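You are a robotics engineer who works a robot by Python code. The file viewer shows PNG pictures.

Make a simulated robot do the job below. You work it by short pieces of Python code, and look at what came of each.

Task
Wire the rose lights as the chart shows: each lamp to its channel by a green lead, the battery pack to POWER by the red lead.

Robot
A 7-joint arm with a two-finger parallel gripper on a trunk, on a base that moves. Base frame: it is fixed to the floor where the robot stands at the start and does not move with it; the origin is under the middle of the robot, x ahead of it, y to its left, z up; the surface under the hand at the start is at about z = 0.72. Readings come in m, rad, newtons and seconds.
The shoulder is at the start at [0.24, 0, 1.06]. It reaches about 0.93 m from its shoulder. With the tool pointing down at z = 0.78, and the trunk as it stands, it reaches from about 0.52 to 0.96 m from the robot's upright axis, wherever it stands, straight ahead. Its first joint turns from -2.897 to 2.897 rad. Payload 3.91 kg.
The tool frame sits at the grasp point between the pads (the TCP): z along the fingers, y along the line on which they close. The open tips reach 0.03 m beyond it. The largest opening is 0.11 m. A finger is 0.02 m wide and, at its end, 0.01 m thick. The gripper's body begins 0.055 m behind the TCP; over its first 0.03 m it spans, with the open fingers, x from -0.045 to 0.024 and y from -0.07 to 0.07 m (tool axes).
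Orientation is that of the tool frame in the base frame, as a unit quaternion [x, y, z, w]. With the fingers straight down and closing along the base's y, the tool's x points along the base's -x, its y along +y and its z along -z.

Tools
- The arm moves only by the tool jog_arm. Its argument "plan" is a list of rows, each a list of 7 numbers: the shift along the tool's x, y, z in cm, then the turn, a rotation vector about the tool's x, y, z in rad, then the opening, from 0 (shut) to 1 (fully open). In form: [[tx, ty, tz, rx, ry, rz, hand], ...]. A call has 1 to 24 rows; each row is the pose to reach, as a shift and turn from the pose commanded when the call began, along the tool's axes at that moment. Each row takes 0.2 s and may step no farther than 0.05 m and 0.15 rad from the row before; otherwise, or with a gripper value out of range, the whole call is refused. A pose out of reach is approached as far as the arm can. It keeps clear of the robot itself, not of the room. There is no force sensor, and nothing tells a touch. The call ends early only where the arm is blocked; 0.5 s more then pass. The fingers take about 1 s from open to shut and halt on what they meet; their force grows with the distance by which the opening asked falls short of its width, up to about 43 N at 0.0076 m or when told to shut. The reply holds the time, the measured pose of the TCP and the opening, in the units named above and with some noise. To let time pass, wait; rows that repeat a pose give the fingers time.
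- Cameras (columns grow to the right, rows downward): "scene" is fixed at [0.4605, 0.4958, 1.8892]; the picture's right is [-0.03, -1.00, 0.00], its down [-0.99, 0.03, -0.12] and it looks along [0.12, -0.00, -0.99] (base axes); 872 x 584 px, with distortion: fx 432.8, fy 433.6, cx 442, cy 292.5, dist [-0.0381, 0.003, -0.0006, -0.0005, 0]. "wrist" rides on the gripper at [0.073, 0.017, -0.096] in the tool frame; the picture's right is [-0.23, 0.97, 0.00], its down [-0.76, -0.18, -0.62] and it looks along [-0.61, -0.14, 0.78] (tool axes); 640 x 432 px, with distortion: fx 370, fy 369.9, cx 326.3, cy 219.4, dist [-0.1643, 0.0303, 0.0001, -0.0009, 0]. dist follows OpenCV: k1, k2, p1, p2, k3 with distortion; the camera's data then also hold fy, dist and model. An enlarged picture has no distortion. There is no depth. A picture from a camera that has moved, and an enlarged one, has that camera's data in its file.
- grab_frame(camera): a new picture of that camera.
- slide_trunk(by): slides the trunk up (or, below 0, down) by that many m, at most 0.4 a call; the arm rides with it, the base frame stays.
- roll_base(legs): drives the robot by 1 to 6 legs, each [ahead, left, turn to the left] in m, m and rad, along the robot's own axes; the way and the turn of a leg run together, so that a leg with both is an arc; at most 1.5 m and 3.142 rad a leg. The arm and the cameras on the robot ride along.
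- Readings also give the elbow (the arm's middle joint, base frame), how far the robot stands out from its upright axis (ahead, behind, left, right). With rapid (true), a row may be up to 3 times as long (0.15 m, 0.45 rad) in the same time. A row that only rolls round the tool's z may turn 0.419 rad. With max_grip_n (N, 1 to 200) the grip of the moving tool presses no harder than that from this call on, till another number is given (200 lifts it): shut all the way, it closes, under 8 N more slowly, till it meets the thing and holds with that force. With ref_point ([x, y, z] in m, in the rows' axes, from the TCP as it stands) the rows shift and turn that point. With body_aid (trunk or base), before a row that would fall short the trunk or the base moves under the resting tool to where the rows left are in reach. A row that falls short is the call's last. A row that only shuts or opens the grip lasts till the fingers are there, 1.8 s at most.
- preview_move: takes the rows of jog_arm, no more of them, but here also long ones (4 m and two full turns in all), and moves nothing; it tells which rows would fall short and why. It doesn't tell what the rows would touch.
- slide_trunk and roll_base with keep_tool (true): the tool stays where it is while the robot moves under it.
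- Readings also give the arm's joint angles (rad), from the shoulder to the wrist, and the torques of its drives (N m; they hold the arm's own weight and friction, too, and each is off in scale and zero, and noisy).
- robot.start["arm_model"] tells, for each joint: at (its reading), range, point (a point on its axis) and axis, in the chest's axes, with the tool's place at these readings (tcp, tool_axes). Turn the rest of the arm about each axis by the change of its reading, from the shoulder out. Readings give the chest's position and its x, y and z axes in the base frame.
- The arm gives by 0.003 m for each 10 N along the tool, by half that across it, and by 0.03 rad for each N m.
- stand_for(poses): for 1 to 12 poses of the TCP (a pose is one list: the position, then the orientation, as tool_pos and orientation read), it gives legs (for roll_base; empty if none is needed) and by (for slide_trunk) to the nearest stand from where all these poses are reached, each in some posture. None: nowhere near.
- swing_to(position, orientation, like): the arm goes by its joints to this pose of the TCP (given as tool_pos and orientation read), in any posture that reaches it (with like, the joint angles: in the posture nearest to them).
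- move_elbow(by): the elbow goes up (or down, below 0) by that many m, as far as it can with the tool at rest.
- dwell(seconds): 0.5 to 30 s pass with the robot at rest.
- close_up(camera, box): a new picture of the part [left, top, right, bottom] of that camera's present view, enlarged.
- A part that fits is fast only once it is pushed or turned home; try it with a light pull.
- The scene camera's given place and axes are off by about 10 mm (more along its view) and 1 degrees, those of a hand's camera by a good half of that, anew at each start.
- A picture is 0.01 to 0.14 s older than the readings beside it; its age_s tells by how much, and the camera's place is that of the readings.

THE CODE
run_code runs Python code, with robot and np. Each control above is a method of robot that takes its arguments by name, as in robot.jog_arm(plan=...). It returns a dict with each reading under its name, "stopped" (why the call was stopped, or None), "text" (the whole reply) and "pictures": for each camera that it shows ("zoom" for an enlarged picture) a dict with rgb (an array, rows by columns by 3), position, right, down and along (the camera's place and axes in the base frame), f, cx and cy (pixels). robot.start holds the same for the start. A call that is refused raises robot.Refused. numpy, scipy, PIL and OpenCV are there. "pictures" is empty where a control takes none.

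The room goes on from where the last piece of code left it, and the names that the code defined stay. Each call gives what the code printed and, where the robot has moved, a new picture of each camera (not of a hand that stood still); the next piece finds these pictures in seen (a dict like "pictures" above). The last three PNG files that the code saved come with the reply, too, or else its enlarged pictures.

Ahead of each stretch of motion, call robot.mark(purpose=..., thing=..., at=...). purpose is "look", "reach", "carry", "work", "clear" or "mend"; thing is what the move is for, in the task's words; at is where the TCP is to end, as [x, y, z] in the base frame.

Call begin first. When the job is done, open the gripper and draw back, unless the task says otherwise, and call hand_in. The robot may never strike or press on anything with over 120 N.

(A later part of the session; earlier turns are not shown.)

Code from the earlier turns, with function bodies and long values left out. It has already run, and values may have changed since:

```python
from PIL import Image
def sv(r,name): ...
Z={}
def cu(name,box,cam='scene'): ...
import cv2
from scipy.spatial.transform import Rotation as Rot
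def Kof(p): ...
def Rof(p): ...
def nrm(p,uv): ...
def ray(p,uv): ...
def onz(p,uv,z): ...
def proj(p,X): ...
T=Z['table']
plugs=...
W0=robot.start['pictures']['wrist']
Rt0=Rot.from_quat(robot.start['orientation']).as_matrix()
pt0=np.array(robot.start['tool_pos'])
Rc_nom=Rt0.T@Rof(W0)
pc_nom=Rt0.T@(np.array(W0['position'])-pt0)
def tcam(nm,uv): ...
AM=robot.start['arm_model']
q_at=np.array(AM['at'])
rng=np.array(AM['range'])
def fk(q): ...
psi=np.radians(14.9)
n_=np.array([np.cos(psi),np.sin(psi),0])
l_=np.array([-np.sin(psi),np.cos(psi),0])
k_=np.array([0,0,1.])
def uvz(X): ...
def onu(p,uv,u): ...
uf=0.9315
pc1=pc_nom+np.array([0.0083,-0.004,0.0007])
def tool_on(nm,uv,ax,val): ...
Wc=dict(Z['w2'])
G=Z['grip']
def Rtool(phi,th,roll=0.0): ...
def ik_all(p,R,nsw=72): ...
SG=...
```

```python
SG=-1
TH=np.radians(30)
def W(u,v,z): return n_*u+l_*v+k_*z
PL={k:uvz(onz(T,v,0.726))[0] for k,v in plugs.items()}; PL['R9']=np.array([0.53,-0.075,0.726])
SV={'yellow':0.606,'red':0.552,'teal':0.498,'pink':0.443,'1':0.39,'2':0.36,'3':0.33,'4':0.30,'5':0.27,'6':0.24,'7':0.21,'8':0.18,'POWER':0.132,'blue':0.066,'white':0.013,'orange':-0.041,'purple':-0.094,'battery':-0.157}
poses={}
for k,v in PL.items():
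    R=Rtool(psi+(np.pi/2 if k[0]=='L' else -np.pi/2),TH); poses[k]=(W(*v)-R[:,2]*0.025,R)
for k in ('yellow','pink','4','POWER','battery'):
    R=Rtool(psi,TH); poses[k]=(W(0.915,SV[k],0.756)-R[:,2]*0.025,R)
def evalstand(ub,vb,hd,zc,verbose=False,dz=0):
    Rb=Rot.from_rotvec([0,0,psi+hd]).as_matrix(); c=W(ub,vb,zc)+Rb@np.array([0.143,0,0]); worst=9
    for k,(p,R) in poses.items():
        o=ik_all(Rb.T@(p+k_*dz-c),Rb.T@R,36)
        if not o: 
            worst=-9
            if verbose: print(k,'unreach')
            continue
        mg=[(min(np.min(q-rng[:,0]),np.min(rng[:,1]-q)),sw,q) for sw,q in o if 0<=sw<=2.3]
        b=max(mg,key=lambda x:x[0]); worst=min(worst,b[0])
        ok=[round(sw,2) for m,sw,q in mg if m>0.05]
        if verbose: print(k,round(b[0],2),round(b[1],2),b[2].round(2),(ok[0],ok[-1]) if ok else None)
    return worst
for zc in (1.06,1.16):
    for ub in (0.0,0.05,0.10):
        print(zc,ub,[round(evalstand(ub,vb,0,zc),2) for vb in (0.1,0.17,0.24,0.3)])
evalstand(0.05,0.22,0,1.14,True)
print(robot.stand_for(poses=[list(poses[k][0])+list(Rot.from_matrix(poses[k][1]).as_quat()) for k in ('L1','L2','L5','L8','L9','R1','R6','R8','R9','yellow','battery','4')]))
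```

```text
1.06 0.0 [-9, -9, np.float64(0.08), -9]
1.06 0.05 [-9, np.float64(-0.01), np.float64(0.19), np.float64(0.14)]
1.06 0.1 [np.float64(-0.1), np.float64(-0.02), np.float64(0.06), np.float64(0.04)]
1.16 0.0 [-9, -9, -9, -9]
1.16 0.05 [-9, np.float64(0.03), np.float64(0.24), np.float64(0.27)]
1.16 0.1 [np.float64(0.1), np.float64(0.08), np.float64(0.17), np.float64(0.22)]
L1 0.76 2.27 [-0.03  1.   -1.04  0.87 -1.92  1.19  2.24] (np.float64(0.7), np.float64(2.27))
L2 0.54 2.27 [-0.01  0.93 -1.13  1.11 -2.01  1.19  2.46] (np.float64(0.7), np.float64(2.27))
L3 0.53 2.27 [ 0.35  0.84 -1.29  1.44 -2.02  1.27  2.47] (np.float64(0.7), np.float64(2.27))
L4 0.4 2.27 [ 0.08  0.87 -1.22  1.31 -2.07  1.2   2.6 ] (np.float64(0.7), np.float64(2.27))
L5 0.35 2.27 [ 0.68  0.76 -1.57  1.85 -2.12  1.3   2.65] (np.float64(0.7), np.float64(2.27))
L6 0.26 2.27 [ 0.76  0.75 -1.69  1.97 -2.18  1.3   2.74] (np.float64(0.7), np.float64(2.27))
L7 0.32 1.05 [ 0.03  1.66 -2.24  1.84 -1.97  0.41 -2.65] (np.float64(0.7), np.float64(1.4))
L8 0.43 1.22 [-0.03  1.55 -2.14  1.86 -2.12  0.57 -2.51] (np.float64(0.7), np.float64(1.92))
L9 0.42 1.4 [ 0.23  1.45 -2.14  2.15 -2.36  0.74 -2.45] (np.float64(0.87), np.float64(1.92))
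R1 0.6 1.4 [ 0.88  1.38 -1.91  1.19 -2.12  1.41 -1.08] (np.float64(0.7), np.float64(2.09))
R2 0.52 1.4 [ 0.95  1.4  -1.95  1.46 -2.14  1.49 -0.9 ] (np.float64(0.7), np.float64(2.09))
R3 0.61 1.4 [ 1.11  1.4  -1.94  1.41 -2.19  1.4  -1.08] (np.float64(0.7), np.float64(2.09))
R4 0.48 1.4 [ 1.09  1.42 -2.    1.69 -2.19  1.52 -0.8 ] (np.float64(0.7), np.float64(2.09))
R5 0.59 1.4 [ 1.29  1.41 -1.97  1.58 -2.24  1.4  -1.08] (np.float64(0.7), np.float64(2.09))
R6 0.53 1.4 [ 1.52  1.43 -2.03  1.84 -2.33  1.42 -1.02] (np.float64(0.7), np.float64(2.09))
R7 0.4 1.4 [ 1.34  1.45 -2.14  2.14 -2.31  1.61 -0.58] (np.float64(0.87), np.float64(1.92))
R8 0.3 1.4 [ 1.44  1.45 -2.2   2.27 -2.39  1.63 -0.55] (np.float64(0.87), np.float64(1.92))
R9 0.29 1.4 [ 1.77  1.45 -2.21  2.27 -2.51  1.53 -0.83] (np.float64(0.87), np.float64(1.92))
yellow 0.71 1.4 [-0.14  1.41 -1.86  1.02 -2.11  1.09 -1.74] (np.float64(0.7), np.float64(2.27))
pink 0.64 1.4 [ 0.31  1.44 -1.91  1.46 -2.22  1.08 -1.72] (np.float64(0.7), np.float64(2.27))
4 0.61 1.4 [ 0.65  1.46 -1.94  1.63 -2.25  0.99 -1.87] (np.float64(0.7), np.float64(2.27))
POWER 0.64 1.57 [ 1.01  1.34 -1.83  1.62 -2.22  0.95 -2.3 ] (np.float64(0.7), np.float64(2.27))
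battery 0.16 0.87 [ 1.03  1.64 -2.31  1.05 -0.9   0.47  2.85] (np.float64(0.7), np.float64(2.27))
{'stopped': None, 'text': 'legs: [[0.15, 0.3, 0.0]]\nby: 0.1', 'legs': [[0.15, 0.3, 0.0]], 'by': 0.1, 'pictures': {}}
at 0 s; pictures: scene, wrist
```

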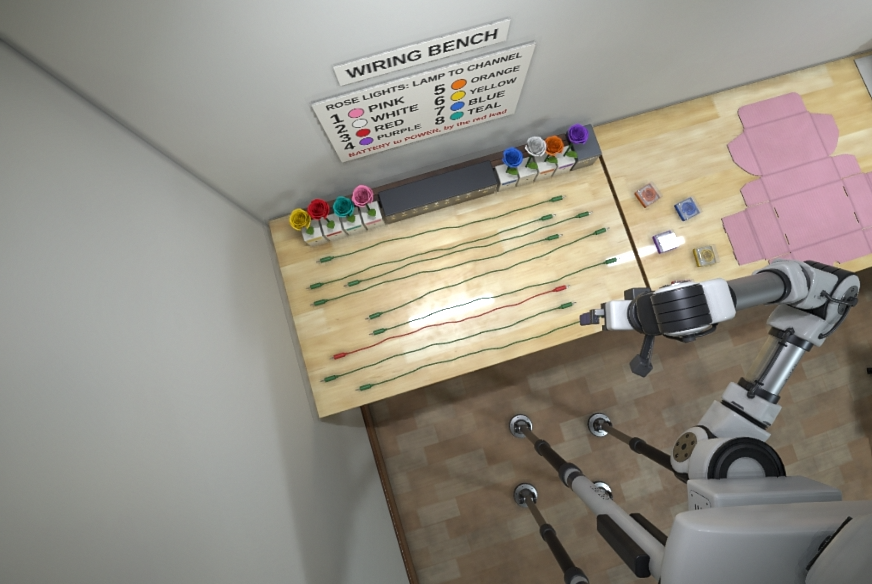

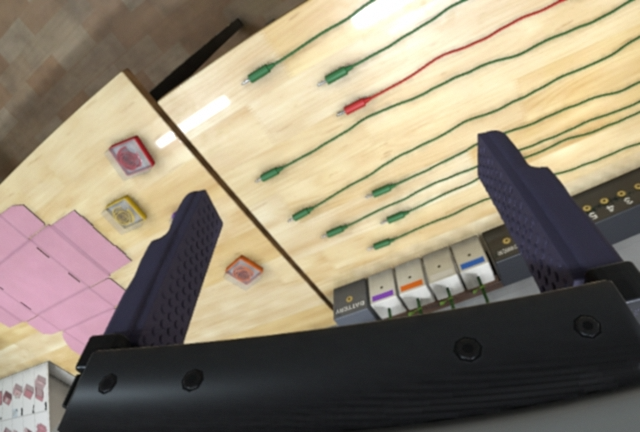

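```python
def flip(q):
    q=q.copy(); q[4]+=np.pi; q[5]*=-1; q[6]+=np.pi; return (q+np.pi)%(2*np.pi)-np.pi
def table_q(ub,vb,hd,zc,sws,fl,dz=0,keys=None):
    Rb=Rot.from_rotvec([0,0,psi+hd]).as_matrix(); c=W(ub,vb,zc)+Rb@np.array([0.143,0,0]); worst={s:9 for s in sws}; rows=[]
    for k,(p,R) in poses.items():
        o=ik_all(Rb.T@(p+k_*dz-c),Rb.T@R,36)
        if not o: return None,[]
        row=k.ljust(8)
        for s in sws:
            q=min(o,key=lambda x:abs(x[0]-s))[1]
            if fl: q=flip(q)
            m=min(np.min(q-rng[:,0]),np.min(rng[:,1]-q)); worst[s]=min(worst[s],round(float(m),2)); row+=' '+str(q.round(2))
        rows.append(row)
    return worst,rows
for zc in (1.06,1.14):
    for ub in (0.04,0.07,0.1):
        for vb in (0.2,0.26):
            print(zc,ub,vb,table_q(ub,vb,0,zc,(0.87,1.22,1.57),True)[0],table_q(ub,vb,0,zc,(0.87,1.22,1.57),True,0.08)[0])
print('\n'.join(table_q(0.06,0.24,0,1.06,(0.87,1.4),True)[1]))
print('\n'.join(table_q(0.06,0.24,0,1.06,(0.7,1.05),False)[1]))
```

```text
1.06 0.04 0.2 {0.87: 0.15, 1.22: 0.16, 1.57: 0.16} {0.87: 0.02, 1.22: 0.08, 1.57: 0.06}
1.06 0.04 0.26 {0.87: 0.19, 1.22: 0.24, 1.57: 0.23} {0.87: 0.03, 1.22: 0.17, 1.57: 0.14}
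1.06 0.07 0.2 {0.87: 0.09, 1.22: 0.09, 1.57: 0.09} {0.87: 0.01, 1.22: 0.01, 1.57: 0.01}
1.06 0.07 0.26 {0.87: 0.16, 1.22: 0.16, 1.57: 0.16} {0.87: 0.03, 1.22: 0.09, 1.57: 0.09}
1.06 0.1 0.2 {0.87: 0.02, 1.22: 0.02, 1.57: 0.02} {0.87: -0.06, 1.22: -0.06, 1.57: -0.06}
1.06 0.1 0.26 {0.87: 0.09, 1.22: 0.09, 1.57: 0.09} {0.87: 0.01, 1.22: 0.01, 1.57: 0.01}
1.14 0.04 0.2 {0.87: 0.06, 1.22: 0.25, 1.57: 0.26} {0.87: 0.15, 1.22: 0.16, 1.57: 0.16}
1.14 0.04 0.26 {0.87: 0.14, 1.22: 0.32, 1.57: 0.33} {0.87: 0.19, 1.22: 0.24, 1.57: 0.23}
1.14 0.07 0.2 {0.87: 0.01, 1.22: 0.22, 1.57: 0.22} {0.87: 0.09, 1.22: 0.09, 1.57: 0.09}
1.14 0.07 0.26 {0.87: 0.11, 1.22: 0.29, 1.57: 0.29} {0.87: 0.16, 1.22: 0.16, 1.57: 0.16}
1.14 0.1 0.2 {0.87: -0.03, 1.22: 0.16, 1.57: 0.16} {0.87: 0.02, 1.22: 0.02, 1.57: 0.02}
1.14 0.1 0.26 {0.87: 0.09, 1.22: 0.22, 1.57: 0.22} {0.87: 0.09, 1.22: 0.09, 1.57: 0.09}
L1       [ 0.03  1.73 -2.28  1.13  2.6  -0.67 -1.02] [ 0.16  1.49 -1.83  1.13  1.97 -0.89 -0.76]
L2       [-0.01  1.79 -2.27  1.33  2.45 -0.54 -0.77] [ 0.14  1.5  -1.84  1.33  1.82 -0.81 -0.5 ]
L3       [ 0.25  1.86 -2.26  1.62  2.37 -0.46 -0.8 ] [ 0.43  1.52 -1.87  1.62  1.76 -0.8  -0.49]
L4       [ 0.02  1.83 -2.26  1.52  2.29 -0.45 -0.57] [ 0.19  1.52 -1.86  1.52  1.69 -0.77 -0.32]
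L5       [ 0.38  1.93 -2.25  2.01  1.85 -0.31 -0.27] [ 0.6   1.55 -1.92  2.01  1.49 -0.75 -0.18]
L6       [ 0.38  1.95 -2.25  2.14  1.48 -0.29  0.14] [ 0.61  1.56 -1.95  2.14  1.35 -0.74 -0.01]
L7       [ 0.05  1.93 -2.25  2.02  1.3  -0.33  0.54] [ 0.27  1.55 -1.92  2.02  1.24 -0.76  0.3 ]
L8       [-0.1   1.94 -2.25  2.04  1.1  -0.38  0.88] [ 0.13  1.55 -1.93  2.04  1.12 -0.79  0.52]
L9       [ 0.05  1.97 -2.27  2.33  0.69 -0.46  1.22] [ 0.31  1.57 -2.    2.33  0.93 -0.82  0.67]
R1       [ 0.83  1.79 -2.27  1.33  1.47 -1.19  2.12] [ 0.98  1.5  -1.84  1.33  1.08 -1.5   2.03]
R2       [ 0.87  1.85 -2.26  1.59  1.43 -1.22  2.32] [ 1.04  1.52 -1.87  1.59  1.08 -1.57  2.2 ]
R3       [ 1.03  1.83 -2.26  1.52  1.38 -1.14  2.14] [ 1.2   1.52 -1.86  1.52  1.03 -1.48  2.01]
R4       [ 0.98  1.9  -2.25  1.81  1.35 -1.22  2.43] [ 1.18  1.54 -1.89  1.81  1.05 -1.6   2.28]
R5       [ 1.19  1.87 -2.25  1.68  1.3  -1.11  2.16] [ 1.37  1.53 -1.88  1.68  0.99 -1.47  2.  ]
R6       [ 1.39  1.92 -2.25  1.94  1.17 -1.1   2.25] [ 1.6   1.54 -1.91  1.94  0.93 -1.48  2.03]
R7       [ 1.2   1.97 -2.26  2.27  1.16 -1.26  2.71] [ 1.45  1.56 -1.98  2.27  0.96 -1.68  2.48]
R8       [ 1.29  1.98 -2.28  2.4   1.07 -1.28  2.76] [ 1.56  1.57 -2.03  2.4   0.9  -1.69  2.49]
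R9       [ 1.61  1.98 -2.28  2.39  0.93 -1.2   2.52] [ 1.88  1.57 -2.02  2.39  0.79 -1.57  2.2 ]
yellow   [-0.16  1.81 -2.25  1.25  1.46 -0.92  1.53] [-0.02  1.53 -1.81  1.25  1.08 -1.21  1.43]
pink     [ 0.24  1.9  -2.22  1.62  1.28 -0.83  1.58] [ 0.41  1.56 -1.83  1.62  1.01 -1.17  1.4 ]
4        [ 0.57  1.94 -2.21  1.77  1.2  -0.71  1.45] [ 0.74  1.57 -1.84  1.77  1.01 -1.08  1.22]
POWER    [ 0.89  1.93 -2.21  1.74  1.31 -0.55  1.06] [ 1.06  1.57 -1.84  1.74  1.12 -0.93  0.86]
battery  [ 1.11  1.78 -2.26  1.14  2.28 -0.56 -0.31] [ 1.23  1.53 -1.81  1.14  1.7  -0.82 -0.13]
L1       [-0.04  1.8  -2.44  1.13 -0.28  0.64  1.98] [ 0.08  1.66 -2.13  1.13 -0.78  0.73  2.24]
L2       [-0.09  1.86 -2.43  1.33 -0.39  0.48  2.18] [ 0.06  1.7  -2.12  1.33 -0.94  0.62  2.5 ]
L3       [ 0.16  1.95 -2.41  1.62 -0.42  0.39  2.09] [ 0.33  1.75 -2.12  1.62 -1.03  0.56  2.51]
L4       [-0.07  1.92 -2.41  1.52 -0.51  0.37  2.33] [ 0.09  1.73 -2.12  1.52 -1.1   0.54  2.71]
L5       [ 0.28  2.04 -2.38  2.01 -0.93  0.17  2.6 ] [ 0.47  1.81 -2.13  2.01 -1.46  0.45  2.95]
L6       [ 0.27  2.07 -2.38  2.14 -1.64  0.13 -2.95] [ 0.47  1.83 -2.13  2.14 -1.7   0.44 -3.05]
L7       [-0.06  2.04 -2.38  2.02 -1.91  0.19 -2.43] [ 0.14  1.81 -2.13  2.02 -1.84  0.47 -2.7 ]
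L8       [-0.21  2.05 -2.38  2.04 -2.19  0.26 -2.02] [-0.01  1.82 -2.13  2.04 -2.    0.52 -2.42]
L9       [-0.07  2.09 -2.39  2.33 -2.69  0.38 -1.59] [ 0.16  1.85 -2.16  2.33 -2.32  0.58 -2.16]
R1       [ 0.75  1.86 -2.43  1.33 -1.53  1.09 -1.02] [ 0.89  1.7  -2.12  1.33 -1.8   1.3  -1.04]
R2       [ 0.78  1.94 -2.41  1.59 -1.6   1.1  -0.81] [ 0.94  1.75 -2.12  1.59 -1.83  1.34 -0.85]
R3       [ 0.94  1.92 -2.41  1.52 -1.64  1.02 -0.99] [ 1.1   1.74 -2.12  1.52 -1.87  1.26 -1.04]
R4       [ 0.88  2.   -2.39  1.81 -1.69  1.08 -0.69] [ 1.07  1.78 -2.12  1.81 -1.89  1.35 -0.75]
R5       [ 1.09  1.96 -2.4   1.68 -1.74  0.99 -0.95] [ 1.27  1.76 -2.12  1.68 -1.94  1.24 -1.03]
R6       [ 1.29  2.03 -2.39  1.94 -1.9   0.97 -0.83] [ 1.48  1.8  -2.12  1.94 -2.05  1.23 -0.95]
R7       [ 1.08  2.08 -2.38  2.27 -1.93  1.11 -0.37] [ 1.29  1.84 -2.15  2.27 -2.04  1.4  -0.5 ]
R8       [ 1.16  2.1  -2.4   2.4  -2.04  1.13 -0.3 ] [ 1.4   1.85 -2.18  2.4  -2.12  1.42 -0.46]
R9       [ 1.48  2.09 -2.4   2.39 -2.2   1.06 -0.51] [ 1.71  1.85 -2.18  2.39 -2.25  1.32 -0.73]
yellow   [-0.23  1.88 -2.41  1.25 -1.55  0.82 -1.61] [-0.1   1.72 -2.1   1.25 -1.81  1.02 -1.63]
pink     [ 0.15  2.   -2.38  1.62 -1.78  0.7  -1.52] [ 0.31  1.8  -2.08  1.62 -1.95  0.95 -1.62]
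4        [ 0.47  2.04 -2.36  1.77 -1.89  0.59 -1.61] [ 0.64  1.82 -2.08  1.77 -2.    0.84 -1.76]
POWER    [ 0.79  2.03 -2.36  1.74 -1.78  0.42 -2.01] [ 0.96  1.82 -2.08  1.74 -1.89  0.68 -2.14]
battery  [ 1.04  1.84 -2.42  1.14 -0.6   0.5   2.7 ] [ 1.16  1.7  -2.1   1.14 -1.09  0.64  2.93]
at 0 s; pictures: none, as the robot has not moved
```

```python
from scipy import ndimage as ndi
from scipy.optimize import least_squares
import time
SIZE={'wrist':(640,432),'scene':(872,584)}
def zoom_at(cam,uv,fac=6.0):
    w,h=SIZE[cam]; bw,bh=int(round(w/fac)),int(round(h/fac))
    x0=int(round(np.clip(uv[0]-bw/2,0,w-bw))); y0=int(round(np.clip(uv[1]-bh/2,0,h-bh)))
    return robot.close_up(camera=cam,box=[x0,y0,x0+bw,y0+bh])['pictures']['zoom']
def n2px(p,nn): return np.array([p['f']*nn[0]+p['cx'],p.get('fy',p['f'])*nn[1]+p['cy']])
GOLD={'1','2','3','4','5','6','7','8','POWER','battery'}
def find_sock(z,name,guess,rad_px,search):
    # rad_px: expected px radius of a 5 mm circle. returns centre px or None
    im=np.asarray(z['rgb']).astype(float); H,Wd=im.shape[:2]
    im=ndi.gaussian_filter(im,(0.8,0.8,0))
    if name in GOLD:
        s=im[...,0]-im[...,2]+0.3*im[...,1]; k=int(rad_px*2.6)|1
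        th=cv2.morphologyEx(s.astype(np.float32),cv2.MORPH_TOPHAT,np.ones((k,k),np.uint8)); 
        chroma=im[...,0]-im[...,2]
        th=cv2.morphologyEx(chroma.astype(np.float32),cv2.MORPH_TOPHAT,np.ones((k,k),np.uint8)); amin,amax=0.12*np.pi*rad_px**2,1.8*np.pi*rad_px**2
    else:
        s=im.max(2); k=int(rad_px*1.5)|1
        th=cv2.morphologyEx(s.astype(np.float32),cv2.MORPH_BLACKHAT,np.ones((k,k),np.uint8)); amin,amax=0.02*np.pi*rad_px**2,0.4*np.pi*rad_px**2
    yy,xx=np.mgrid[:H,:Wd]; near=np.hypot(xx-guess[0],yy-guess[1])<search
    if not near.any(): return None
    mx=th[near].max()
    if mx<20: return None
    m=ndi.binary_fill_holes(th>0.5*mx); lab,nl=ndi.label(m); best=None
    for i in np.unique(lab[near]):
        if i==0: continue
        mm=lab==i; a=mm.sum()
        if a<amin or a>amax: continue
        if mm[0].any() or mm[-1].any() or mm[:,0].any() or mm[:,-1].any(): continue
        c=np.array([xx[mm].mean(),yy[mm].mean()]); C=np.cov(np.c_[xx[mm],yy[mm]].T); fill=a/(4*np.pi*np.sqrt(max(np.linalg.det(C),1e-9)))
        if fill<0.96: continue
        d=np.linalg.norm(c-guess)
        if d<search and (best is None or d<best[0]): best=(d,c,np.sqrt(np.linalg.eigvalsh(C))*2)
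    return None if best is None else (best[1],best[2])
def montage(tiles,name,cols=6,sz=140):
    if not tiles: return
    rows=(len(tiles)+cols-1)//cols; M=np.zeros((rows*sz,cols*sz,3),np.uint8)
    for i,t in enumerate(tiles): M[(i//cols)*sz:(i//cols+1)*sz,(i%cols)*sz:(i%cols+1)*sz]=cv2.resize(t,(sz,sz))
    Image.fromarray(M).save(name)
def tile(z,c,half,label,ok=True):
    im=np.ascontiguousarray(np.asarray(z['rgb']).astype(np.uint8)); s=140/(2*half)
    Mx=np.array([[s,0,70-s*c[0]],[0,s,70-s*c[1]]]); t=cv2.warpAffine(im,Mx,(140,140))
    cv2.drawMarker(t,(70,70),(0,255,255) if ok else (255,0,0),cv2.MARKER_CROSS,9,1); cv2.putText(t,label,(2,12),0,0.42,(255,255,0),1); return t
def detect_socks(cam,pose,SX,search_mm=4,names=None,tiles=None):
    # pose: picture dict with corrected position/axes; SX name->xyz
    out={}; w,h=SIZE[cam]
    for nm,X in SX.items():
        if names is not None and nm not in names: continue
        Xc=(X-pose['position'])@Rof(pose)
        if Xc[2]<0.05 or np.hypot(Xc[0],Xc[1])/Xc[2]>1.2: continue
        uv=proj(pose,X)[0]
        if not(8<uv[0]<w-8 and 8<uv[1]<h-8): continue
        z=zoom_at(cam,uv); g=n2px(z,Xc/Xc[2]); rp=z['f']*0.005/Xc[2]
        r=find_sock(z,nm,g,rp,rp*search_mm/5)
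        if tiles is not None: tiles.append(tile(z,g if r is None else r[0],rp*2.5,nm,r is not None))
        if r is not None: out[nm]=dict(n=nrm(z,r[0])[0][:2],size=r[1]/z['f']*Xc[2])
    return out
SX={k:W(0.9315,v,0.756) for k,v in SV.items()}
S0=robot.start['pictures']['scene']
t0=time.time(); tl=[]
obs_scene=detect_socks('scene',S0,SX,6,tiles=tl); montage(tl,'m1.png')
Wp=dict(W0); Wp['position']=pt0+Rt0@pc1-W(0.0185,0.0125,0)
tl=[]; obs_w0=detect_socks('wrist',Wp,SX,7,tiles=tl); montage(tl,'m2.png')
print(time.time()-t0)
for o in (obs_scene,obs_w0): print({k:(v['size']*1000).round(2).tolist() for k,v in o.items()})
```

```text
31.37898874282837
{'yellow': [0.73, 2.62], 'red': [0.82, 2.53], 'teal': [0.78, 2.44], 'pink': [0.8, 2.49], 'blue': [0.78, 2.61], 'white': [0.75, 2.51], 'orange': [0.77, 2.52]}
{'3': [4.37, 8.46], '4': [4.46, 8.11], '5': [4.52, 7.82], 'POWER': [4.67, 6.84], 'blue': [1.89, 2.61], 'white': [1.89, 2.53], 'orange': [1.83, 2.5], 'purple': [1.78, 2.49], 'battery': [4.35, 6.09]}
at 0 s; pictures: m1.png, m2.png
```

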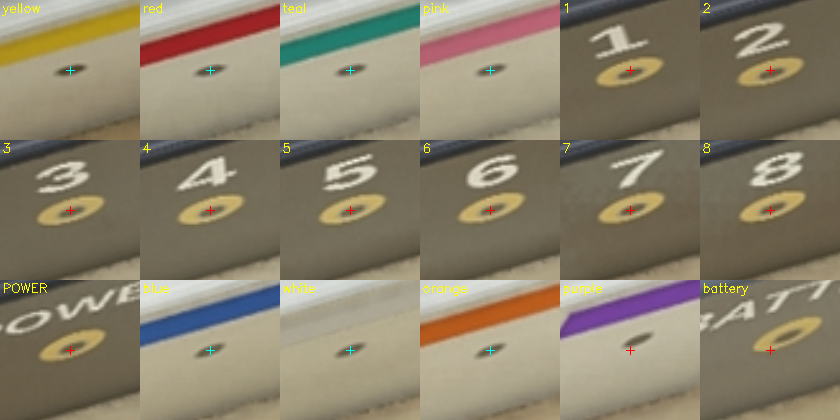

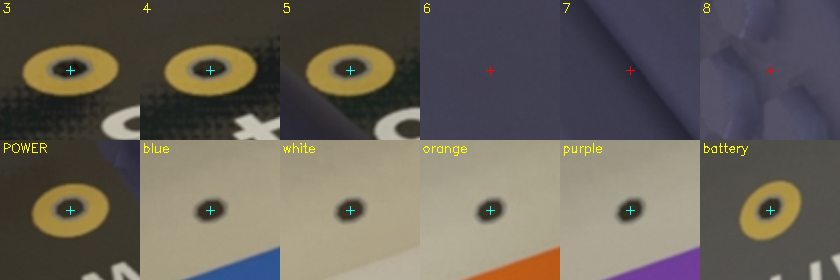

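```python
def find_sock(z,name,guess,rad_px,search):
    im=np.asarray(z['rgb']).astype(float); H,Wd=im.shape[:2]
    im=ndi.gaussian_filter(im,(0.7,0.7,0))
    if name in GOLD:
        k=int(rad_px*3.6)|1; s=im[...,0]-im[...,2]
        th=cv2.morphologyEx(s.astype(np.float32),cv2.MORPH_TOPHAT,np.ones((k,k),np.uint8)); rr=1.2
    else:
        s=im.max(2); k=int(rad_px*1.8)|1
        th=cv2.morphologyEx(s.astype(np.float32),cv2.MORPH_BLACKHAT,np.ones((k,k),np.uint8)); rr=0.5
    yy,xx=np.mgrid[:H,:Wd]; near=np.hypot(xx-guess[0],yy-guess[1])<search+(rad_px if name in GOLD else 0)
    if not near.any(): return None
    mx=th[near].max()
    if mx<20: return None
    m=th>0.5*mx
    if name in GOLD: m=cv2.morphologyEx(m.astype(np.uint8),cv2.MORPH_CLOSE,np.ones((3,3),np.uint8))>0
    lab,nl=ndi.label(m); best=None
    for i in np.unique(lab[near]):
        if i==0: continue
        m0=lab==i
        if m0.sum()<15 or m0[0].any() or m0[-1].any() or m0[:,0].any() or m0[:,-1].any(): continue
        hull=cv2.convexHull(np.c_[xx[m0],yy[m0]].astype(np.int32)); mm=np.zeros((H,Wd),np.uint8); cv2.fillConvexPoly(mm,hull,1); mm=mm>0; a=mm.sum()
        c=np.array([xx[mm].mean(),yy[mm].mean()]); C=np.cov(np.c_[xx[mm],yy[mm]].T); ax=np.sqrt(np.linalg.eigvalsh(C))*2
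        if a/(np.pi*ax[0]*ax[1])<0.99 or not(0.8<ax[1]/(rr*rad_px)<1.6) or m0.sum()<(0.6 if name in GOLD else 0.85)*a: continue
        d=np.linalg.norm(c-guess)
        if d<search and (best is None or d<best[0]): best=(d,c,ax)
    return None if best is None else (best[1],best[2])
tl=[]; obs_scene=detect_socks('scene',S0,SX,7,tiles=tl); 
tl2=[]; obs_w0=detect_socks('wrist',Wp,SX,7,tiles=tl2); montage(tl+tl2,'m1.png')
for o in (obs_scene,obs_w0): print({k:(v['size']*1000).round(2).tolist() for k,v in o.items()})
# keep enlarged pictures of every plug from both cameras
PZs={k:zoom_at('scene',proj(S0,W(*v))[0]) for k,v in PL.items() if k!='R9'}
wuv={'R9':[259,73],'R8':[336,74],'R7':[355,105],'R6':[269,174],'R5':[302,213],'R4':[380,191],'R3':[336,231],'R2':[396,216],'R1':[381,243]}
PZw={k:zoom_at('wrist',v) for k,v in wuv.items()}
Image.fromarray(np.asarray(PZw['R8']['rgb'])).save('p8.png')
```

```text
{'1': [2.02, 6.08], '2': [2.01, 6.05], '3': [2.0, 6.15], '4': [2.01, 6.05], '5': [1.99, 5.94], '7': [1.99, 6.08], '8': [1.95, 6.05], 'POWER': [1.94, 6.18]}
{'3': [4.44, 8.53], '4': [4.51, 8.18], '5': [4.57, 7.85], 'POWER': [4.74, 6.88], 'blue': [1.94, 2.65], 'white': [1.95, 2.51], 'orange': [1.86, 2.5], 'purple': [1.81, 2.53], 'battery': [4.4, 6.15]}
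at 0 s; pictures: m1.png, p8.png
```

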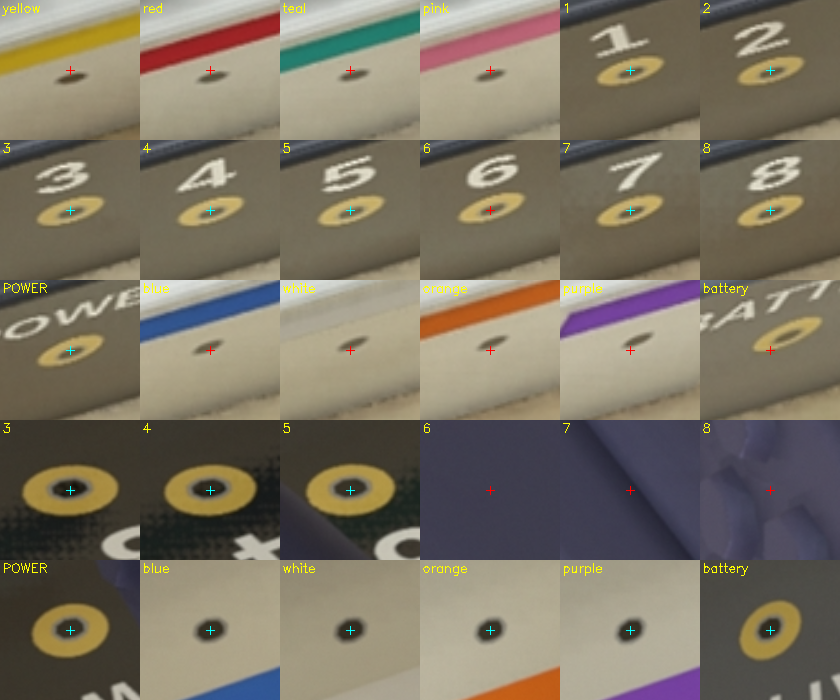

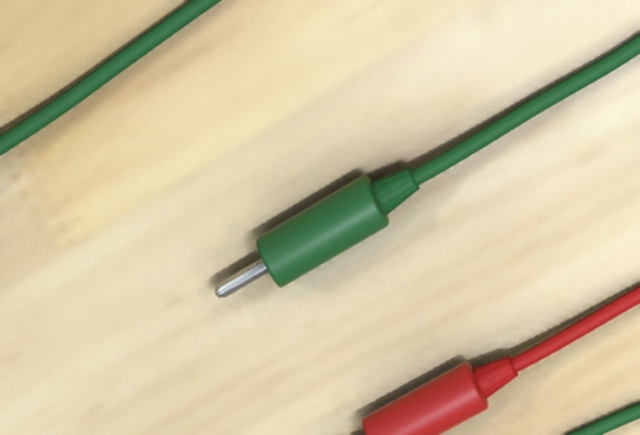

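```python
def find_sock(z,name,guess,rad_px,search):
    im=np.asarray(z['rgb']).astype(float); H,Wd=im.shape[:2]
    im=ndi.gaussian_filter(im,(0.7,0.7,0)); gold=name in GOLD
    if gold:
        k=int(rad_px*3.6)|1; s=im[...,0]-im[...,2]
        th=cv2.morphologyEx(s.astype(np.float32),cv2.MORPH_TOPHAT,np.ones((k,k),np.uint8)); rr=1.2
    else:
        s=im.max(2); k=int(rad_px*1.8)|1
        th=cv2.morphologyEx(s.astype(np.float32),cv2.MORPH_BLACKHAT,np.ones((k,k),np.uint8)); rr=0.5
    yy,xx=np.mgrid[:H,:Wd]; near=np.hypot(xx-guess[0],yy-guess[1])<search+(rad_px if gold else 0)
    if not near.any(): return None
    mx=th[near].max()
    if mx<20: return None
    m=th>0.5*mx
    if gold: m=cv2.morphologyEx(m.astype(np.uint8),cv2.MORPH_CLOSE,np.ones((3,3),np.uint8))>0
    lab,nl=ndi.label(m); best=None
    for i in np.unique(lab[near]):
        if i==0: continue
        m0=lab==i
        if m0.sum()<15 or m0[0].any() or m0[-1].any() or m0[:,0].any() or m0[:,-1].any(): continue
        if gold:
            hull=cv2.convexHull(np.c_[xx[m0],yy[m0]].astype(np.int32)); mm=np.zeros((H,Wd),np.uint8); cv2.fillConvexPoly(mm,hull,1); mm=mm>0
        else: mm=ndi.binary_fill_holes(m0)
        a=mm.sum(); c=np.array([xx[mm].mean(),yy[mm].mean()]); C=np.cov(np.c_[xx[mm],yy[mm]].T); ax=np.sqrt(np.linalg.eigvalsh(C))*2
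        if a/(np.pi*ax[0]*ax[1])<(0.995 if a>2500 else 0.985 if a>500 else 0.94) or not(0.8<ax[1]/(rr*rad_px)<1.6) or m0.sum()<(0.6 if gold else 0.85)*a: continue
        d=np.linalg.norm(c-guess)
        if d<search and (best is None or d<best[0]): best=(d,c,ax)
    return None if best is None else (best[1],best[2])
tl=[]; obs_scene=detect_socks('scene',S0,SX,9,tiles=tl); montage(tl,'m1.png')
print({k:(v['size']*1000).round(2).tolist() for k,v in obs_scene.items()})

SH=dict(rb=0.006,Lb=0.028,r1=0.004,r2=0.0024,Lc=0.009,ch=0.0008)
ANG=np.linspace(0,2*np.pi,40,endpoint=False)
def circ(Fc,d,s,r):
    a=np.cross(d,[0.3,0.5,0.81]); a/=np.linalg.norm(a); b=np.cross(d,a)
    return Fc+d*s+r*(np.outer(np.cos(ANG),a)+np.outer(np.sin(ANG),b))
def hullpx(z,Xc):
    P=np.c_[z['f']*Xc[:,0]/Xc[:,2]+z['cx'],z['f']*Xc[:,1]/Xc[:,2]+z['cy']]
    idx=cv2.convexHull(P.astype(np.float32),returnPoints=False).ravel(); return P[idx]
def sdist(poly,pts):
    e=np.roll(poly,-1,0)-poly; L=np.linalg.norm(e,axis=1); ok=L>1e-6; e=e[ok]/L[ok,None]; v=poly[ok]; nn=np.c_[e[:,1],-e[:,0]]
    if ((poly.mean(0)-v[0])@nn[0])>0: nn=-nn
    return (pts@nn.T-(v*nn).sum(1)).max(1)
def plug_polys(z,Fc,d,sh):
    c=sh['ch']
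    body=hullpx(z,np.vstack([circ(Fc,d,0,sh['rb']-c),circ(Fc,d,-c,sh['rb']),circ(Fc,d,-sh['Lb']+c,sh['rb']),circ(Fc,d,-sh['Lb'],sh['rb']-c)]))
    cone=hullpx(z,np.vstack([circ(Fc,d,-sh['Lb'],sh['r1']),circ(Fc,d,-sh['Lb']-sh['Lc'],sh['r2'])]))
    return body,cone
def colour_map(rgb,red):
    im=ndi.gaussian_filter(np.asarray(rgb).astype(float),(0.7,0.7,0))
    return (im[...,0]-im[...,1]-65) if red else (im[...,1]-im[...,0]-14)
def contour_pts(rgb,red):
    s=colour_map(rgb,red); P=[]
    a,b=s[:,:-1],s[:,1:]; y,x=np.nonzero(a*b<0); P.append(np.c_[x+a[y,x]/(a[y,x]-b[y,x]),y])
    a,b=s[:-1],s[1:]; y,x=np.nonzero(a*b<0); P.append(np.c_[x,y+a[y,x]/(a[y,x]-b[y,x])])
    return np.vstack(P)
def sel_pts(z,pts,Fc,d,sh,tol,excl=None):
    body,cone=plug_polys(z,Fc,d,sh); sd=np.minimum(sdist(body,pts),sdist(cone,pts)); keep=np.abs(sd)<tol
    cab=hullpx(z,np.vstack([circ(Fc,d,-sh['Lb']-sh['Lc']+0.001,0.0032),circ(Fc,d,-sh['Lb']-sh['Lc']-0.015,0.005)]))
    keep&=sdist(cab,pts)>0
    if (Fc@d)<0.25*np.linalg.norm(Fc):
        pin=hullpx(z,np.vstack([circ(Fc,d,-0.0005,0.0026),circ(Fc,d,0.012,0.0026)])); keep&=sdist(pin,pts)>0
    if excl is not None: keep&=~excl(pts)
    return pts[keep]
def draw_plug(z,Fc,d,sh,pts=None):
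    im=np.ascontiguousarray(np.asarray(z['rgb']).astype(np.uint8)).copy()
    pin=hullpx(z,np.vstack([circ(Fc,d,0,0.002),circ(Fc,d,0.010,0.002),circ(Fc,d,0.0114,0.0014),circ(Fc,d,0.012,0.0002)]))
    for pl in plug_polys(z,Fc,d,sh)+(pin,): cv2.polylines(im,[(pl*16).astype(np.int32)],True,(255,0,255),1,cv2.LINE_AA,4)
    if pts is not None:
        for p in pts.astype(int): im[p[1],p[0]]=(255,255,0)
    return im
def fit_table_plug(z,Rc,pc,zc,c0,phi0,red=False,shape=False,tols=(0.004,0.002,0.0008,0.0005),excl=None):
    # plug lying flat with axis at height zc; c0: body centre guess (xy), phi0 heading. returns front face centre, heading
    pts=contour_pts(z['rgb'],red); sh=dict(SH); keys=['rb','Lb','r1','r2','Lc'] if shape else []
    x=np.r_[c0[0]+np.cos(phi0)*SH['Lb']/2,c0[1]+np.sin(phi0)*SH['Lb']/2,phi0,[sh[k] for k in keys if k!='Lc']]
    keys=[k for k in keys if k!='Lc']
    def unp(x):
        s=dict(sh); s.update(zip(keys,x[3:])); return (np.array([x[0],x[1],zc])-pc)@Rc,np.array([np.cos(x[2]),np.sin(x[2]),0])@Rc,s
    for tol in tols:
        Fc,d,s=unp(x); sc=z['f']/Fc[2]; P=sel_pts(z,pts,Fc,d,s,tol*sc,excl)
        if len(P)<30: return None
        P=P[::max(1,len(P)//400)]
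        def res(x):
            Fc,d,s=unp(x); b,c=plug_polys(z,Fc,d,s); return np.minimum(sdist(b,P),sdist(c,P))/sc*1000
        r=least_squares(res,x,loss='soft_l1',f_scale=tol*200,x_scale=[1e-3,1e-3,0.05]+[1e-3]*len(keys),diff_step=None,jac='3-point'); x=r.x
    Fc,d,s=unp(x)
    return dict(F=np.array([x[0],x[1],zc]),phi=x[2],sh=s,rms=float(np.sqrt(np.mean(r.fun**2))),Fc=Fc,d=d,P=P,n=len(P))
fs={};fw={}
for k,z in PZs.items():
    f=fit_table_plug(z,Rof(z),np.array(z['position']),0.726,W(*PL[k]),psi+(np.pi/2 if k[0]=='L' else -np.pi/2),red=k[1]=='7',shape=True); fs[k]=f
    print(k,uvz(f['F'])[0],round(np.degrees(f['phi']-psi),1),{a:round(b*1000,2) for a,b in f['sh'].items()},round(f['rms'],3))
for k,z in PZw.items():
    pcw=pt0+Rt0@pc1; Ww=dict(W0); Ww['position']=pcw
    f=fit_table_plug(z,Rof(z),pcw,0.726,onz(Ww,wuv[k],0.726)[0],psi-np.pi/2,red=k[1]=='7',shape=True); fw[k]=f
    print(k,uvz(f['F'])[0],round(np.degrees(f['phi']-psi),1),{a:round(b*1000,2) for a,b in f['sh'].items()},round(f['rms'],3))
f=fw['R8']; Image.fromarray(draw_plug(PZw['R8'],f['Fc'],f['d'],f['sh'])).save('p8.png')
```

```text
{'yellow': [0.73, 2.62], 'red': [0.76, 2.57], 'teal': [0.74, 2.48], 'pink': [0.75, 2.65], '1': [2.04, 6.09], '2': [2.01, 6.05], '3': [2.05, 6.06], '4': [2.01, 6.05], '5': [1.93, 5.99], '6': [2.02, 6.05], '7': [1.96, 6.1], '8': [1.95, 6.05], 'POWER': [1.97, 6.15], 'blue': [0.78, 2.61], 'white': [0.75, 2.51], 'orange': [0.77, 2.52], 'purple': [0.75, 2.65], 'battery': [1.79, 6.52]}
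L1 [0.8832 0.6151 0.726 ] 88.3 {'rb': np.float64(5.68), 'Lb': np.float64(27.93), 'r1': np.float64(3.9), 'r2': np.float64(2.44), 'Lc': 9.0, 'ch': 0.8} 0.04
L2 [0.8202 0.6597 0.726 ] 90.0 {'rb': np.float64(5.65), 'Lb': np.float64(27.89), 'r1': np.float64(3.92), 'r2': np.float64(2.45), 'Lc': 9.0, 'ch': 0.8} 0.036
L3 [0.7979 0.559  0.726 ] 90.1 {'rb': np.float64(5.66), 'Lb': np.float64(27.86), 'r1': np.float64(3.83), 'r2': np.float64(2.51), 'Lc': 9.0, 'ch': 0.8} 0.041
L4 [0.7735 0.6611 0.726 ] 89.2 {'rb': np.float64(5.65), 'Lb': np.float64(27.88), 'r1': np.float64(3.91), 'r2': np.float64(2.56), 'Lc': 9.0, 'ch': 0.8} 0.039
L5 [0.6953 0.5272 0.726 ] 94.1 {'rb': np.float64(5.68), 'Lb': np.float64(27.86), 'r1': np.float64(3.93), 'r2': np.float64(2.48), 'Lc': 9.0, 'ch': 0.8} 0.041
L6 [0.6524 0.528  0.726 ] 90.2 {'rb': np.float64(5.69), 'Lb': np.float64(27.87), 'r1': np.float64(3.93), 'r2': np.float64(2.58), 'Lc': 9.0, 'ch': 0.8} 0.037
L7 [0.6203 0.6468 0.726 ] 90.2 {'rb': np.float64(5.57), 'Lb': np.float64(27.82), 'r1': np.float64(3.77), 'r2': np.float64(2.41), 'Lc': 9.0, 'ch': 0.8} 0.052
L8 [0.5694 0.6861 0.726 ] 90.4 {'rb': np.float64(5.66), 'Lb': np.float64(27.94), 'r1': np.float64(3.96), 'r2': np.float64(2.56), 'Lc': 9.0, 'ch': 0.8} 0.048
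L9 [0.5212 0.6022 0.726 ] 90.3 {'rb': np.float64(5.7), 'Lb': np.float64(27.98), 'r1': np.float64(3.95), 'r2': np.float64(2.54), 'Lc': 9.0, 'ch': 0.8} 0.04
R1 [ 0.8655 -0.0754  0.726 ] -91.4 {'rb': np.float64(5.69), 'Lb': np.float64(27.94), 'r1': np.float64(4.0), 'r2': np.float64(2.44), 'Lc': 9.0, 'ch': 0.8} 0.063
R2 [ 0.8229 -0.0314  0.726 ] -89.9 {'rb': np.float64(5.76), 'Lb': np.float64(28.06), 'r1': np.float64(3.96), 'r2': np.float64(2.56), 'Lc': 9.0, 'ch': 0.8} 0.049
R3 [ 0.8016 -0.1316  0.726 ] -89.7 {'rb': np.float64(5.69), 'Lb': np.float64(27.99), 'r1': np.float64(4.0), 'r2': np.float64(2.46), 'Lc': 9.0, 'ch': 0.8} 0.063
R4 [ 0.7642 -0.0303  0.726 ] -90.8 {'rb': np.float64(5.72), 'Lb': np.float64(27.86), 'r1': np.float64(4.12), 'r2': np.float64(2.53), 'Lc': 9.0, 'ch': 0.8} 0.07
R5 [ 0.7442 -0.1618  0.726 ] -86.0 {'rb': np.float64(5.68), 'Lb': np.float64(28.3), 'r1': np.float64(3.99), 'r2': np.float64(2.5), 'Lc': 9.0, 'ch': 0.8} 0.063
R6 [ 0.6565 -0.163   0.726 ] -89.6 {'rb': np.float64(5.85), 'Lb': np.float64(27.96), 'r1': np.float64(4.12), 'r2': np.float64(2.56), 'Lc': 9.0, 'ch': 0.8} 0.065
R7 [ 0.6239 -0.0049  0.726 ] -89.6 {'rb': np.float64(5.66), 'Lb': np.float64(27.69), 'r1': np.float64(3.89), 'r2': np.float64(2.5), 'Lc': 9.0, 'ch': 0.8} 0.061
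R8 [ 0.5755 -0.0062  0.726 ] -89.5 {'rb': np.float64(5.78), 'Lb': np.float64(27.97), 'r1': np.float64(4.06), 'r2': np.float64(2.63), 'Lc': 9.0, 'ch': 0.8} 0.06
R9 [ 0.5433 -0.0865  0.726 ] -88.3 {'rb': np.float64(5.68), 'Lb': np.float64(27.89), 'r1': np.float64(3.87), 'r2': np.float64(2.46), 'Lc': 9.0, 'ch': 0.8} 0.05
R8 [ 0.5917 -0.0024  0.726 ] -88.1 {'rb': np.float64(5.72), 'Lb': np.float64(27.8), 'r1': np.float64(3.86), 'r2': np.float64(2.5), 'Lc': 9.0, 'ch': 0.8} 0.05
R7 [0.6399 0.0001 0.726 ] -88.3 {'rb': np.float64(5.73), 'Lb': np.float64(27.81), 'r1': np.float64(3.76), 'r2': np.float64(2.45), 'Lc': 9.0, 'ch': 0.8} 0.047
R6 [ 0.6757 -0.1561  0.726 ] -88.3 {'rb': np.float64(5.67), 'Lb': np.float64(27.94), 'r1': np.float64(3.94), 'r2': np.float64(2.44), 'Lc': 9.0, 'ch': 0.8} 0.057
R5 [ 0.7627 -0.1529  0.726 ] -84.6 {'rb': np.float64(5.62), 'Lb': np.float64(27.96), 'r1': np.float64(4.03), 'r2': np.float64(2.44), 'Lc': 9.0, 'ch': 0.8} 0.053
R4 [ 0.7803 -0.0218  0.726 ] -89.5 {'rb': np.float64(5.62), 'Lb': np.float64(27.82), 'r1': np.float64(3.93), 'r2': np.float64(2.53), 'Lc': 9.0, 'ch': 0.8} 0.058
R3 [ 0.8194 -0.1217  0.726 ] -88.5 {'rb': np.float64(5.62), 'Lb': np.float64(27.9), 'r1': np.float64(3.9), 'r2': np.float64(2.45), 'Lc': 9.0, 'ch': 0.8} 0.056
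R2 [ 0.8389 -0.0214  0.726 ] -88.5 {'rb': np.float64(5.71), 'Lb': np.float64(27.78), 'r1': np.float64(3.88), 'r2': np.float64(2.54), 'Lc': 9.0, 'ch': 0.8} 0.045
R1 [ 0.8822 -0.0642  0.726 ] -90.2 {'rb': np.float64(5.64), 'Lb': np.float64(27.77), 'r1': np.float64(3.93), 'r2': np.float64(2.42), 'Lc': 9.0, 'ch': 0.8} 0.062
at 0 s; pictures: m1.png, p8.png
```

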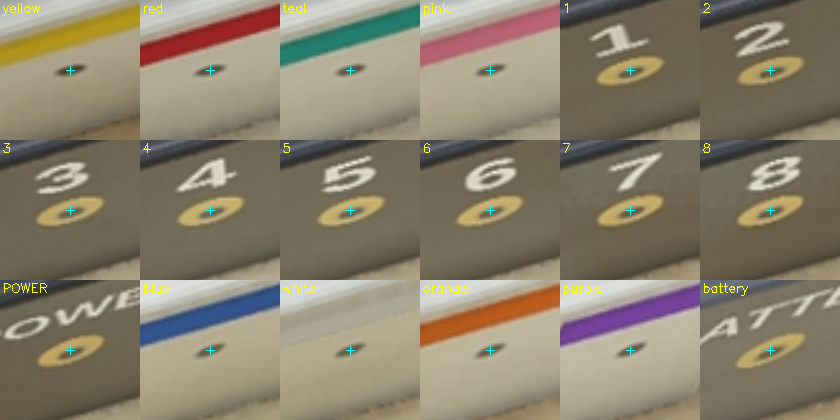

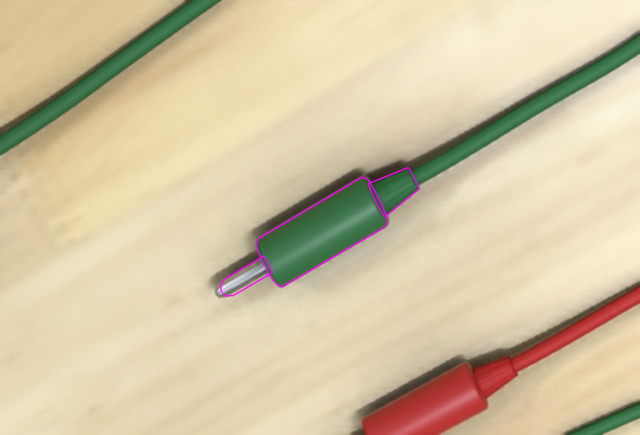

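```python
SH.update(rb=0.0057,Lb=0.028,r1=0.004,r2=0.0025)
def cen_n(f): c=f['Fc']-f['d']*SH['Lb']/2; return c[:2]/c[2]
VIEWS=[dict(cam='scene',obs={**{k:v['n'] for k,v in obs_scene.items()},**{k:cen_n(f) for k,f in fs.items()}}),
       dict(cam='wrist',base=0,pt=pt0,Rt=Rt0,pn=np.array(W0['position']),Rn=Rof(W0),obs={**{k:v['n'] for k,v in obs_w0.items()},**{k:cen_n(f) for k,f in fw.items()}})]
tgt=W(0.065,0.258,0)[:2]; om=np.radians(15.4)
V=np.array([[np.sin(om),-(1-np.cos(om))],[1-np.cos(om),np.sin(om)]])/om
al=np.linalg.solve(V,tgt); print(tgt,al)
robot.mark(purpose='reach',thing='green lead (stand square to the wiring bench)',at=[float(x) for x in (np.r_[tgt,0]+Rot.from_rotvec([0,0,om]).apply(pt0))])
r=robot.roll_base(legs=[[float(al[0]),float(al[1]),float(om)]]); print(r['text']); last=r
print(r['pictures'].keys())
```

```text
[-0.0035  0.266 ] [0.0322 0.2649]
clock: 2.9
tool_pos: [0.4447, 0.566, 1.0957]
orientation: [-0.13, 0.991, 0.0, 0.0]
width: 0.1102
joint angles: [0.564, 1.799, -0.953, 2.168, -1.005, 1.918, -1.363]
joint torques: [-0.23, 11.85, 6.79, -3.27, 0.0, -0.06, 0.09]
elbow: [0.5665, 0.2542, 1.1623]
trunk travel left (down, up): [-0.575, 0.107]
robot x, y, heading: [-0.0062, 0.2689, 0.26]
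stands out: [0.618, 0.34, 0.34, 0.34]
chest position: [0.1313, 0.3057, 1.0587]
chest axes: [[0.9662, 0.2577, 0.0], [-0.2577, 0.9662, -0.0003], [-0.0001, 0.0003, 1.0]]
dict_keys([])
at 3 s; pictures: scene, wrist
```

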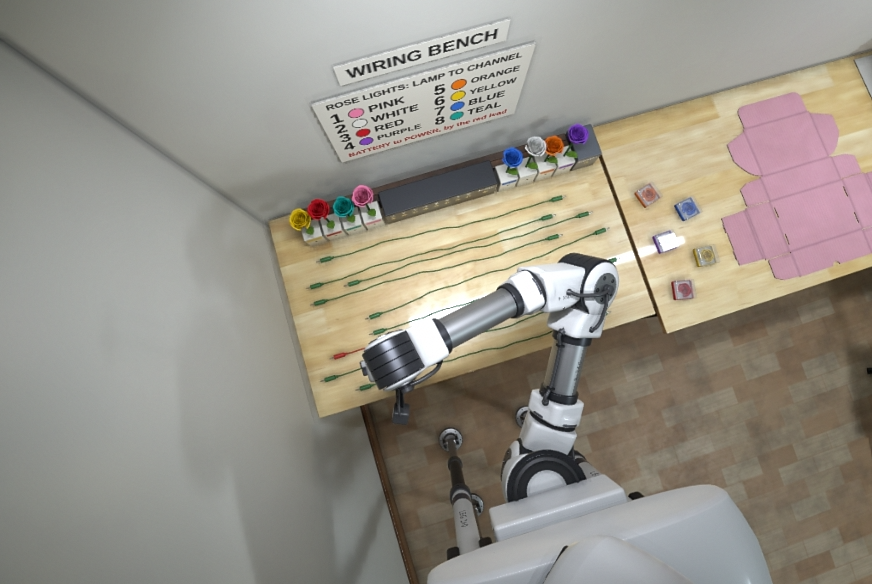

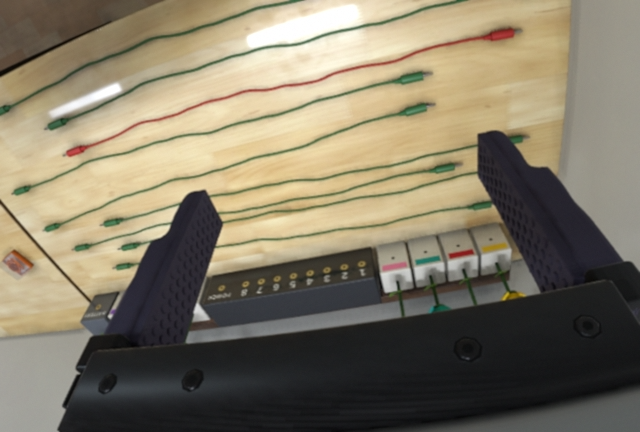

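```python
PCN=np.array([0.073,0.017,-0.096]); RCN=Rc_nom.copy()
def tool_from_pic(p):
    Rt=Rof(p)@RCN.T; return np.array(p['position'])-Rt@PCN,Rt
p=seen['wrist']; print(tool_from_pic(p)[0],last['tool_pos'],Rot.from_matrix(tool_from_pic(p)[1]).as_quat(),last['orientation'])
print(tool_from_pic(W0)[0],pt0)
CAL=dict(pc=pc1.copy(),Rc=RCN.copy())
MAP={k:v.copy() for k,v in SX.items()}
for k in fs: MAP[k]=fs[k]['F']-0.014*np.array([np.cos(fs[k]['phi']),np.sin(fs[k]['phi']),0])
MAP['R9']=fw['R9']['F']-0.014*np.array([np.cos(fw['R9']['phi']),np.sin(fw['R9']['phi']),0])-W(0.016,0.002,0)
PHI={k:f['phi'] for k,f in {**fw,**fs}.items()}
# finger tip corner observations (tool coords, normalised image coords)
FING=[(np.array([0.01,0.0551,0.03]),tcam('w4',[189,149])[:2]),(np.array([-0.01,0.0551,0.03]),tcam('w4',[184,355])[:2]),
      (np.array([0.01,-0.0551,0.03]),tcam('w5',[357,112])[:2]),(np.array([-0.01,-0.0551,0.03]),tcam('w5',[453,287])[:2])]
STATE=dict(scene=(np.array(S0['position']),Rof(S0)),zp=0.726)
def bundle(verbose=True,fing_sig=0.0005):
    socks=list(SV); pls=sorted({k for v in VIEWS for k in v['obs'] if k not in SV})
    wv=[v for v in VIEWS if v['cam']=='wrist']
    def unpack(x):
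        i=0; o={}
        o['pc']=x[0:3]; o['Rc']=Rot.from_rotvec(x[3:6]).as_matrix()@RCN
        o['sp']=x[6:9]; o['sR']=Rot.from_rotvec(x[9:12]).as_matrix()@Rof(S0); o['b0']=x[12:15]; o['zp']=x[15]; i=16
        P={}
        for k in socks: P[k]=x[i:i+3]; i+=3
        for k in pls: P[k]=np.r_[x[i:i+2],x[15]]; i+=2
        o['P']=P; o['dv']=x[i:].reshape(-1,6); return o
    def vpose(o,v,dv):
        pt=v['pt']+dv[:3]; Rt=Rot.from_rotvec(dv[3:]).as_matrix()@v['Rt']
        if v['base']==0:
            Rb=Rot.from_rotvec([0,0,o['b0'][2]]).as_matrix(); pt=Rb@pt+np.r_[o['b0'][:2],0]; Rt=Rb@Rt
        return pt,Rt
    def res(x,det=False):
        o=unpack(x); R=[(o['pc']-PCN)/0.008,x[3:6]/0.012,(o['sp']-S0['position'])/0.015,x[9:12]/0.02,o['b0']/np.array([0.004,0.004,0.008])]; D=[]; j=0
        for X,nn in FING:
            c=(X-o['pc'])@o['Rc']; R.append((c[:2]/c[2]-nn)*c[2]/fing_sig)
        for v in VIEWS:
            if v['cam']=='scene': pc,Rc=o['sp'],o['sR']
            else:
                dv=o['dv'][j]; j+=1; pt,Rt=vpose(o,v,dv); pc=pt+Rt@o['pc']; Rc=Rt@o['Rc']; R+= [dv[:3]/0.0007,dv[3:]/0.001]
            ks=list(v['obs'])
            if not ks: D.append({}); continue
            X=(np.array([o['P'][k] for k in ks])-pc)@Rc; e=(X[:,:2]/X[:,2:]-np.array([v['obs'][k] for k in ks]))
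            sig=np.hypot(2.0e-4,0.00008/X[:,2:]); R.append((e/sig).ravel()); D.append(dict(zip(ks,np.linalg.norm(e*X[:,2:],axis=1)*1000)))
        zs=np.array([o['P'][k][2] for k in socks]); R.append((zs-zs.mean())/0.002)
        zs=zs[4:13]; R.append((zs-zs.mean())/0.0002)
        return D if det else np.concatenate(R)
    x0=np.r_[CAL['pc'],Rot.from_matrix(CAL['Rc']@RCN.T).as_rotvec(),STATE['scene'][0],Rot.from_matrix(STATE['scene'][1]@Rof(S0).T).as_rotvec(),0,0,0,STATE['zp'],
             np.concatenate([MAP[k] for k in socks]),np.concatenate([MAP[k][:2] for k in pls]),np.concatenate([v.get('dv',np.zeros(6)) for v in wv])]
    r=least_squares(res,x0,loss='soft_l1',f_scale=2.0,x_scale='jac',max_nfev=60)
    o=unpack(r.x); CAL.update(pc=o['pc'],Rc=o['Rc']); STATE.update(scene=(o['sp'],o['sR']),zp=o['zp']); MAP.update(o['P'])
    for v,dv in zip(wv,o['dv']): v['dv']=dv; v['true']=vpose(o,v,dv)
    if verbose:
        sd=np.sqrt(np.diag(np.linalg.pinv(r.jac.T@r.jac)))
        print('cost',round(r.cost,1),'n',len(r.fun),'pc',o['pc'],sd[:3],'rot',r.x[3:6],sd[3:6]); print('scene d',o['sp']-S0['position'],r.x[9:12],'b0',o['b0'],'zp',round(o['zp'],4),round(sd[15],4))
        for v,D in zip(VIEWS,res(r.x,True)):
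            if D: print(v['cam'],len(D),'rms mm',round(np.sqrt(np.mean(np.square(list(D.values())))),3),'worst',max(D,key=D.get),round(max(D.values()),2),(v['dv']*1000).round(1) if 'dv' in v else '')
    return o
def campose(pic,true=None):
    pt,Rt=tool_from_pic(pic) if true is None else true
    q=dict(pic); Rc=Rt@CAL['Rc']; q.update(position=pt+Rt@CAL['pc'],right=Rc[:,0],down=Rc[:,1],along=Rc[:,2]); return q
def scenepose():
    q=dict(S0); pc,Rc=STATE['scene']; q.update(position=pc,right=Rc[:,0],down=Rc[:,1],along=Rc[:,2]); return q
VIEWS[1]['pt'],VIEWS[1]['Rt']=(tool_from_pic(W0)[0]+pt0)/2,tool_from_pic(W0)[1]
o=bundle()
def add_view(pic,reading,pl_names,search=6,tol0=0.005,name='m1.png'):
    cp=campose(pic); tl=[]
    ob=detect_socks('wrist',cp,{k:MAP[k] for k in SV if k not in USED},search,tiles=tl); obs={k:v['n'] for k,v in ob.items()}
    for k in pl_names:
        Xc=(MAP[k]-cp['position'])@Rof(cp)
        if Xc[2]<0.05 or np.hypot(*Xc[:2])/Xc[2]>1.2: continue
        uv=proj(cp,MAP[k])[0]
        if not(20<uv[0]<620 and 15<uv[1]<417): continue
        z=zoom_at('wrist',uv,min(6.0,Xc[2]/0.04))
        f=fit_table_plug(z,Rof(cp),cp['position'],STATE['zp'],MAP[k],PHI[k],red=k[1]=='7',tols=(tol0,0.002,0.0008,0.0005))
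        good=f is not None and f['rms']<0.12 and f['n']>150
        if f is not None:
            zz=dict(z); zz['rgb']=draw_plug(z,f['Fc'],f['d'],SH); tl.append(tile(zz,n2px(z,cen_n(f)),z['f']/Xc[2]*0.03,k+' %.2f'%f['rms'],good))
        if good: obs[k]=cen_n(f)
    montage(tl,name,cols=7); pt,Rt=tool_from_pic(pic)
    v=dict(cam='wrist',base=1,pt=(pt+np.array(reading['tool_pos']))/2,Rt=Rt,obs=obs,ptpic=pt,ptread=np.array(reading['tool_pos'])); VIEWS.append(v); return v
USED=set()
v=add_view(seen['wrist'],last,list(PHI),search=9)
```

```text
[0.4444 0.5654 1.0965] [0.4447, 0.566, 1.0957] [-0.1302  0.9915 -0.0002 -0.0003] [-0.13, 0.991, 0.0, 0.0]
[0.5097 0.1697 1.0967] [0.5084 0.1702 1.0967]
cost 3.3 n 162 pc [ 0.0803  0.0148 -0.0947] [0.0007 0.0007 0.0007] rot [ 0.0105 -0.0043  0.009 ] [0.0029 0.004  0.0051]
scene d [ 0.0015 -0.0008  0.0002] [ 0.002  -0.0089  0.0151] b0 [-0.0001  0.0001 -0.002 ] zp 0.7242 0.0097
scene 35 rms mm 0.055 worst R2 0.15 
wrist 18 rms mm 0.025 worst R2 0.05 [-0.   0.  -0.  -0.1 -0.  -0. ]
at 3 s; pictures: m1.png
```

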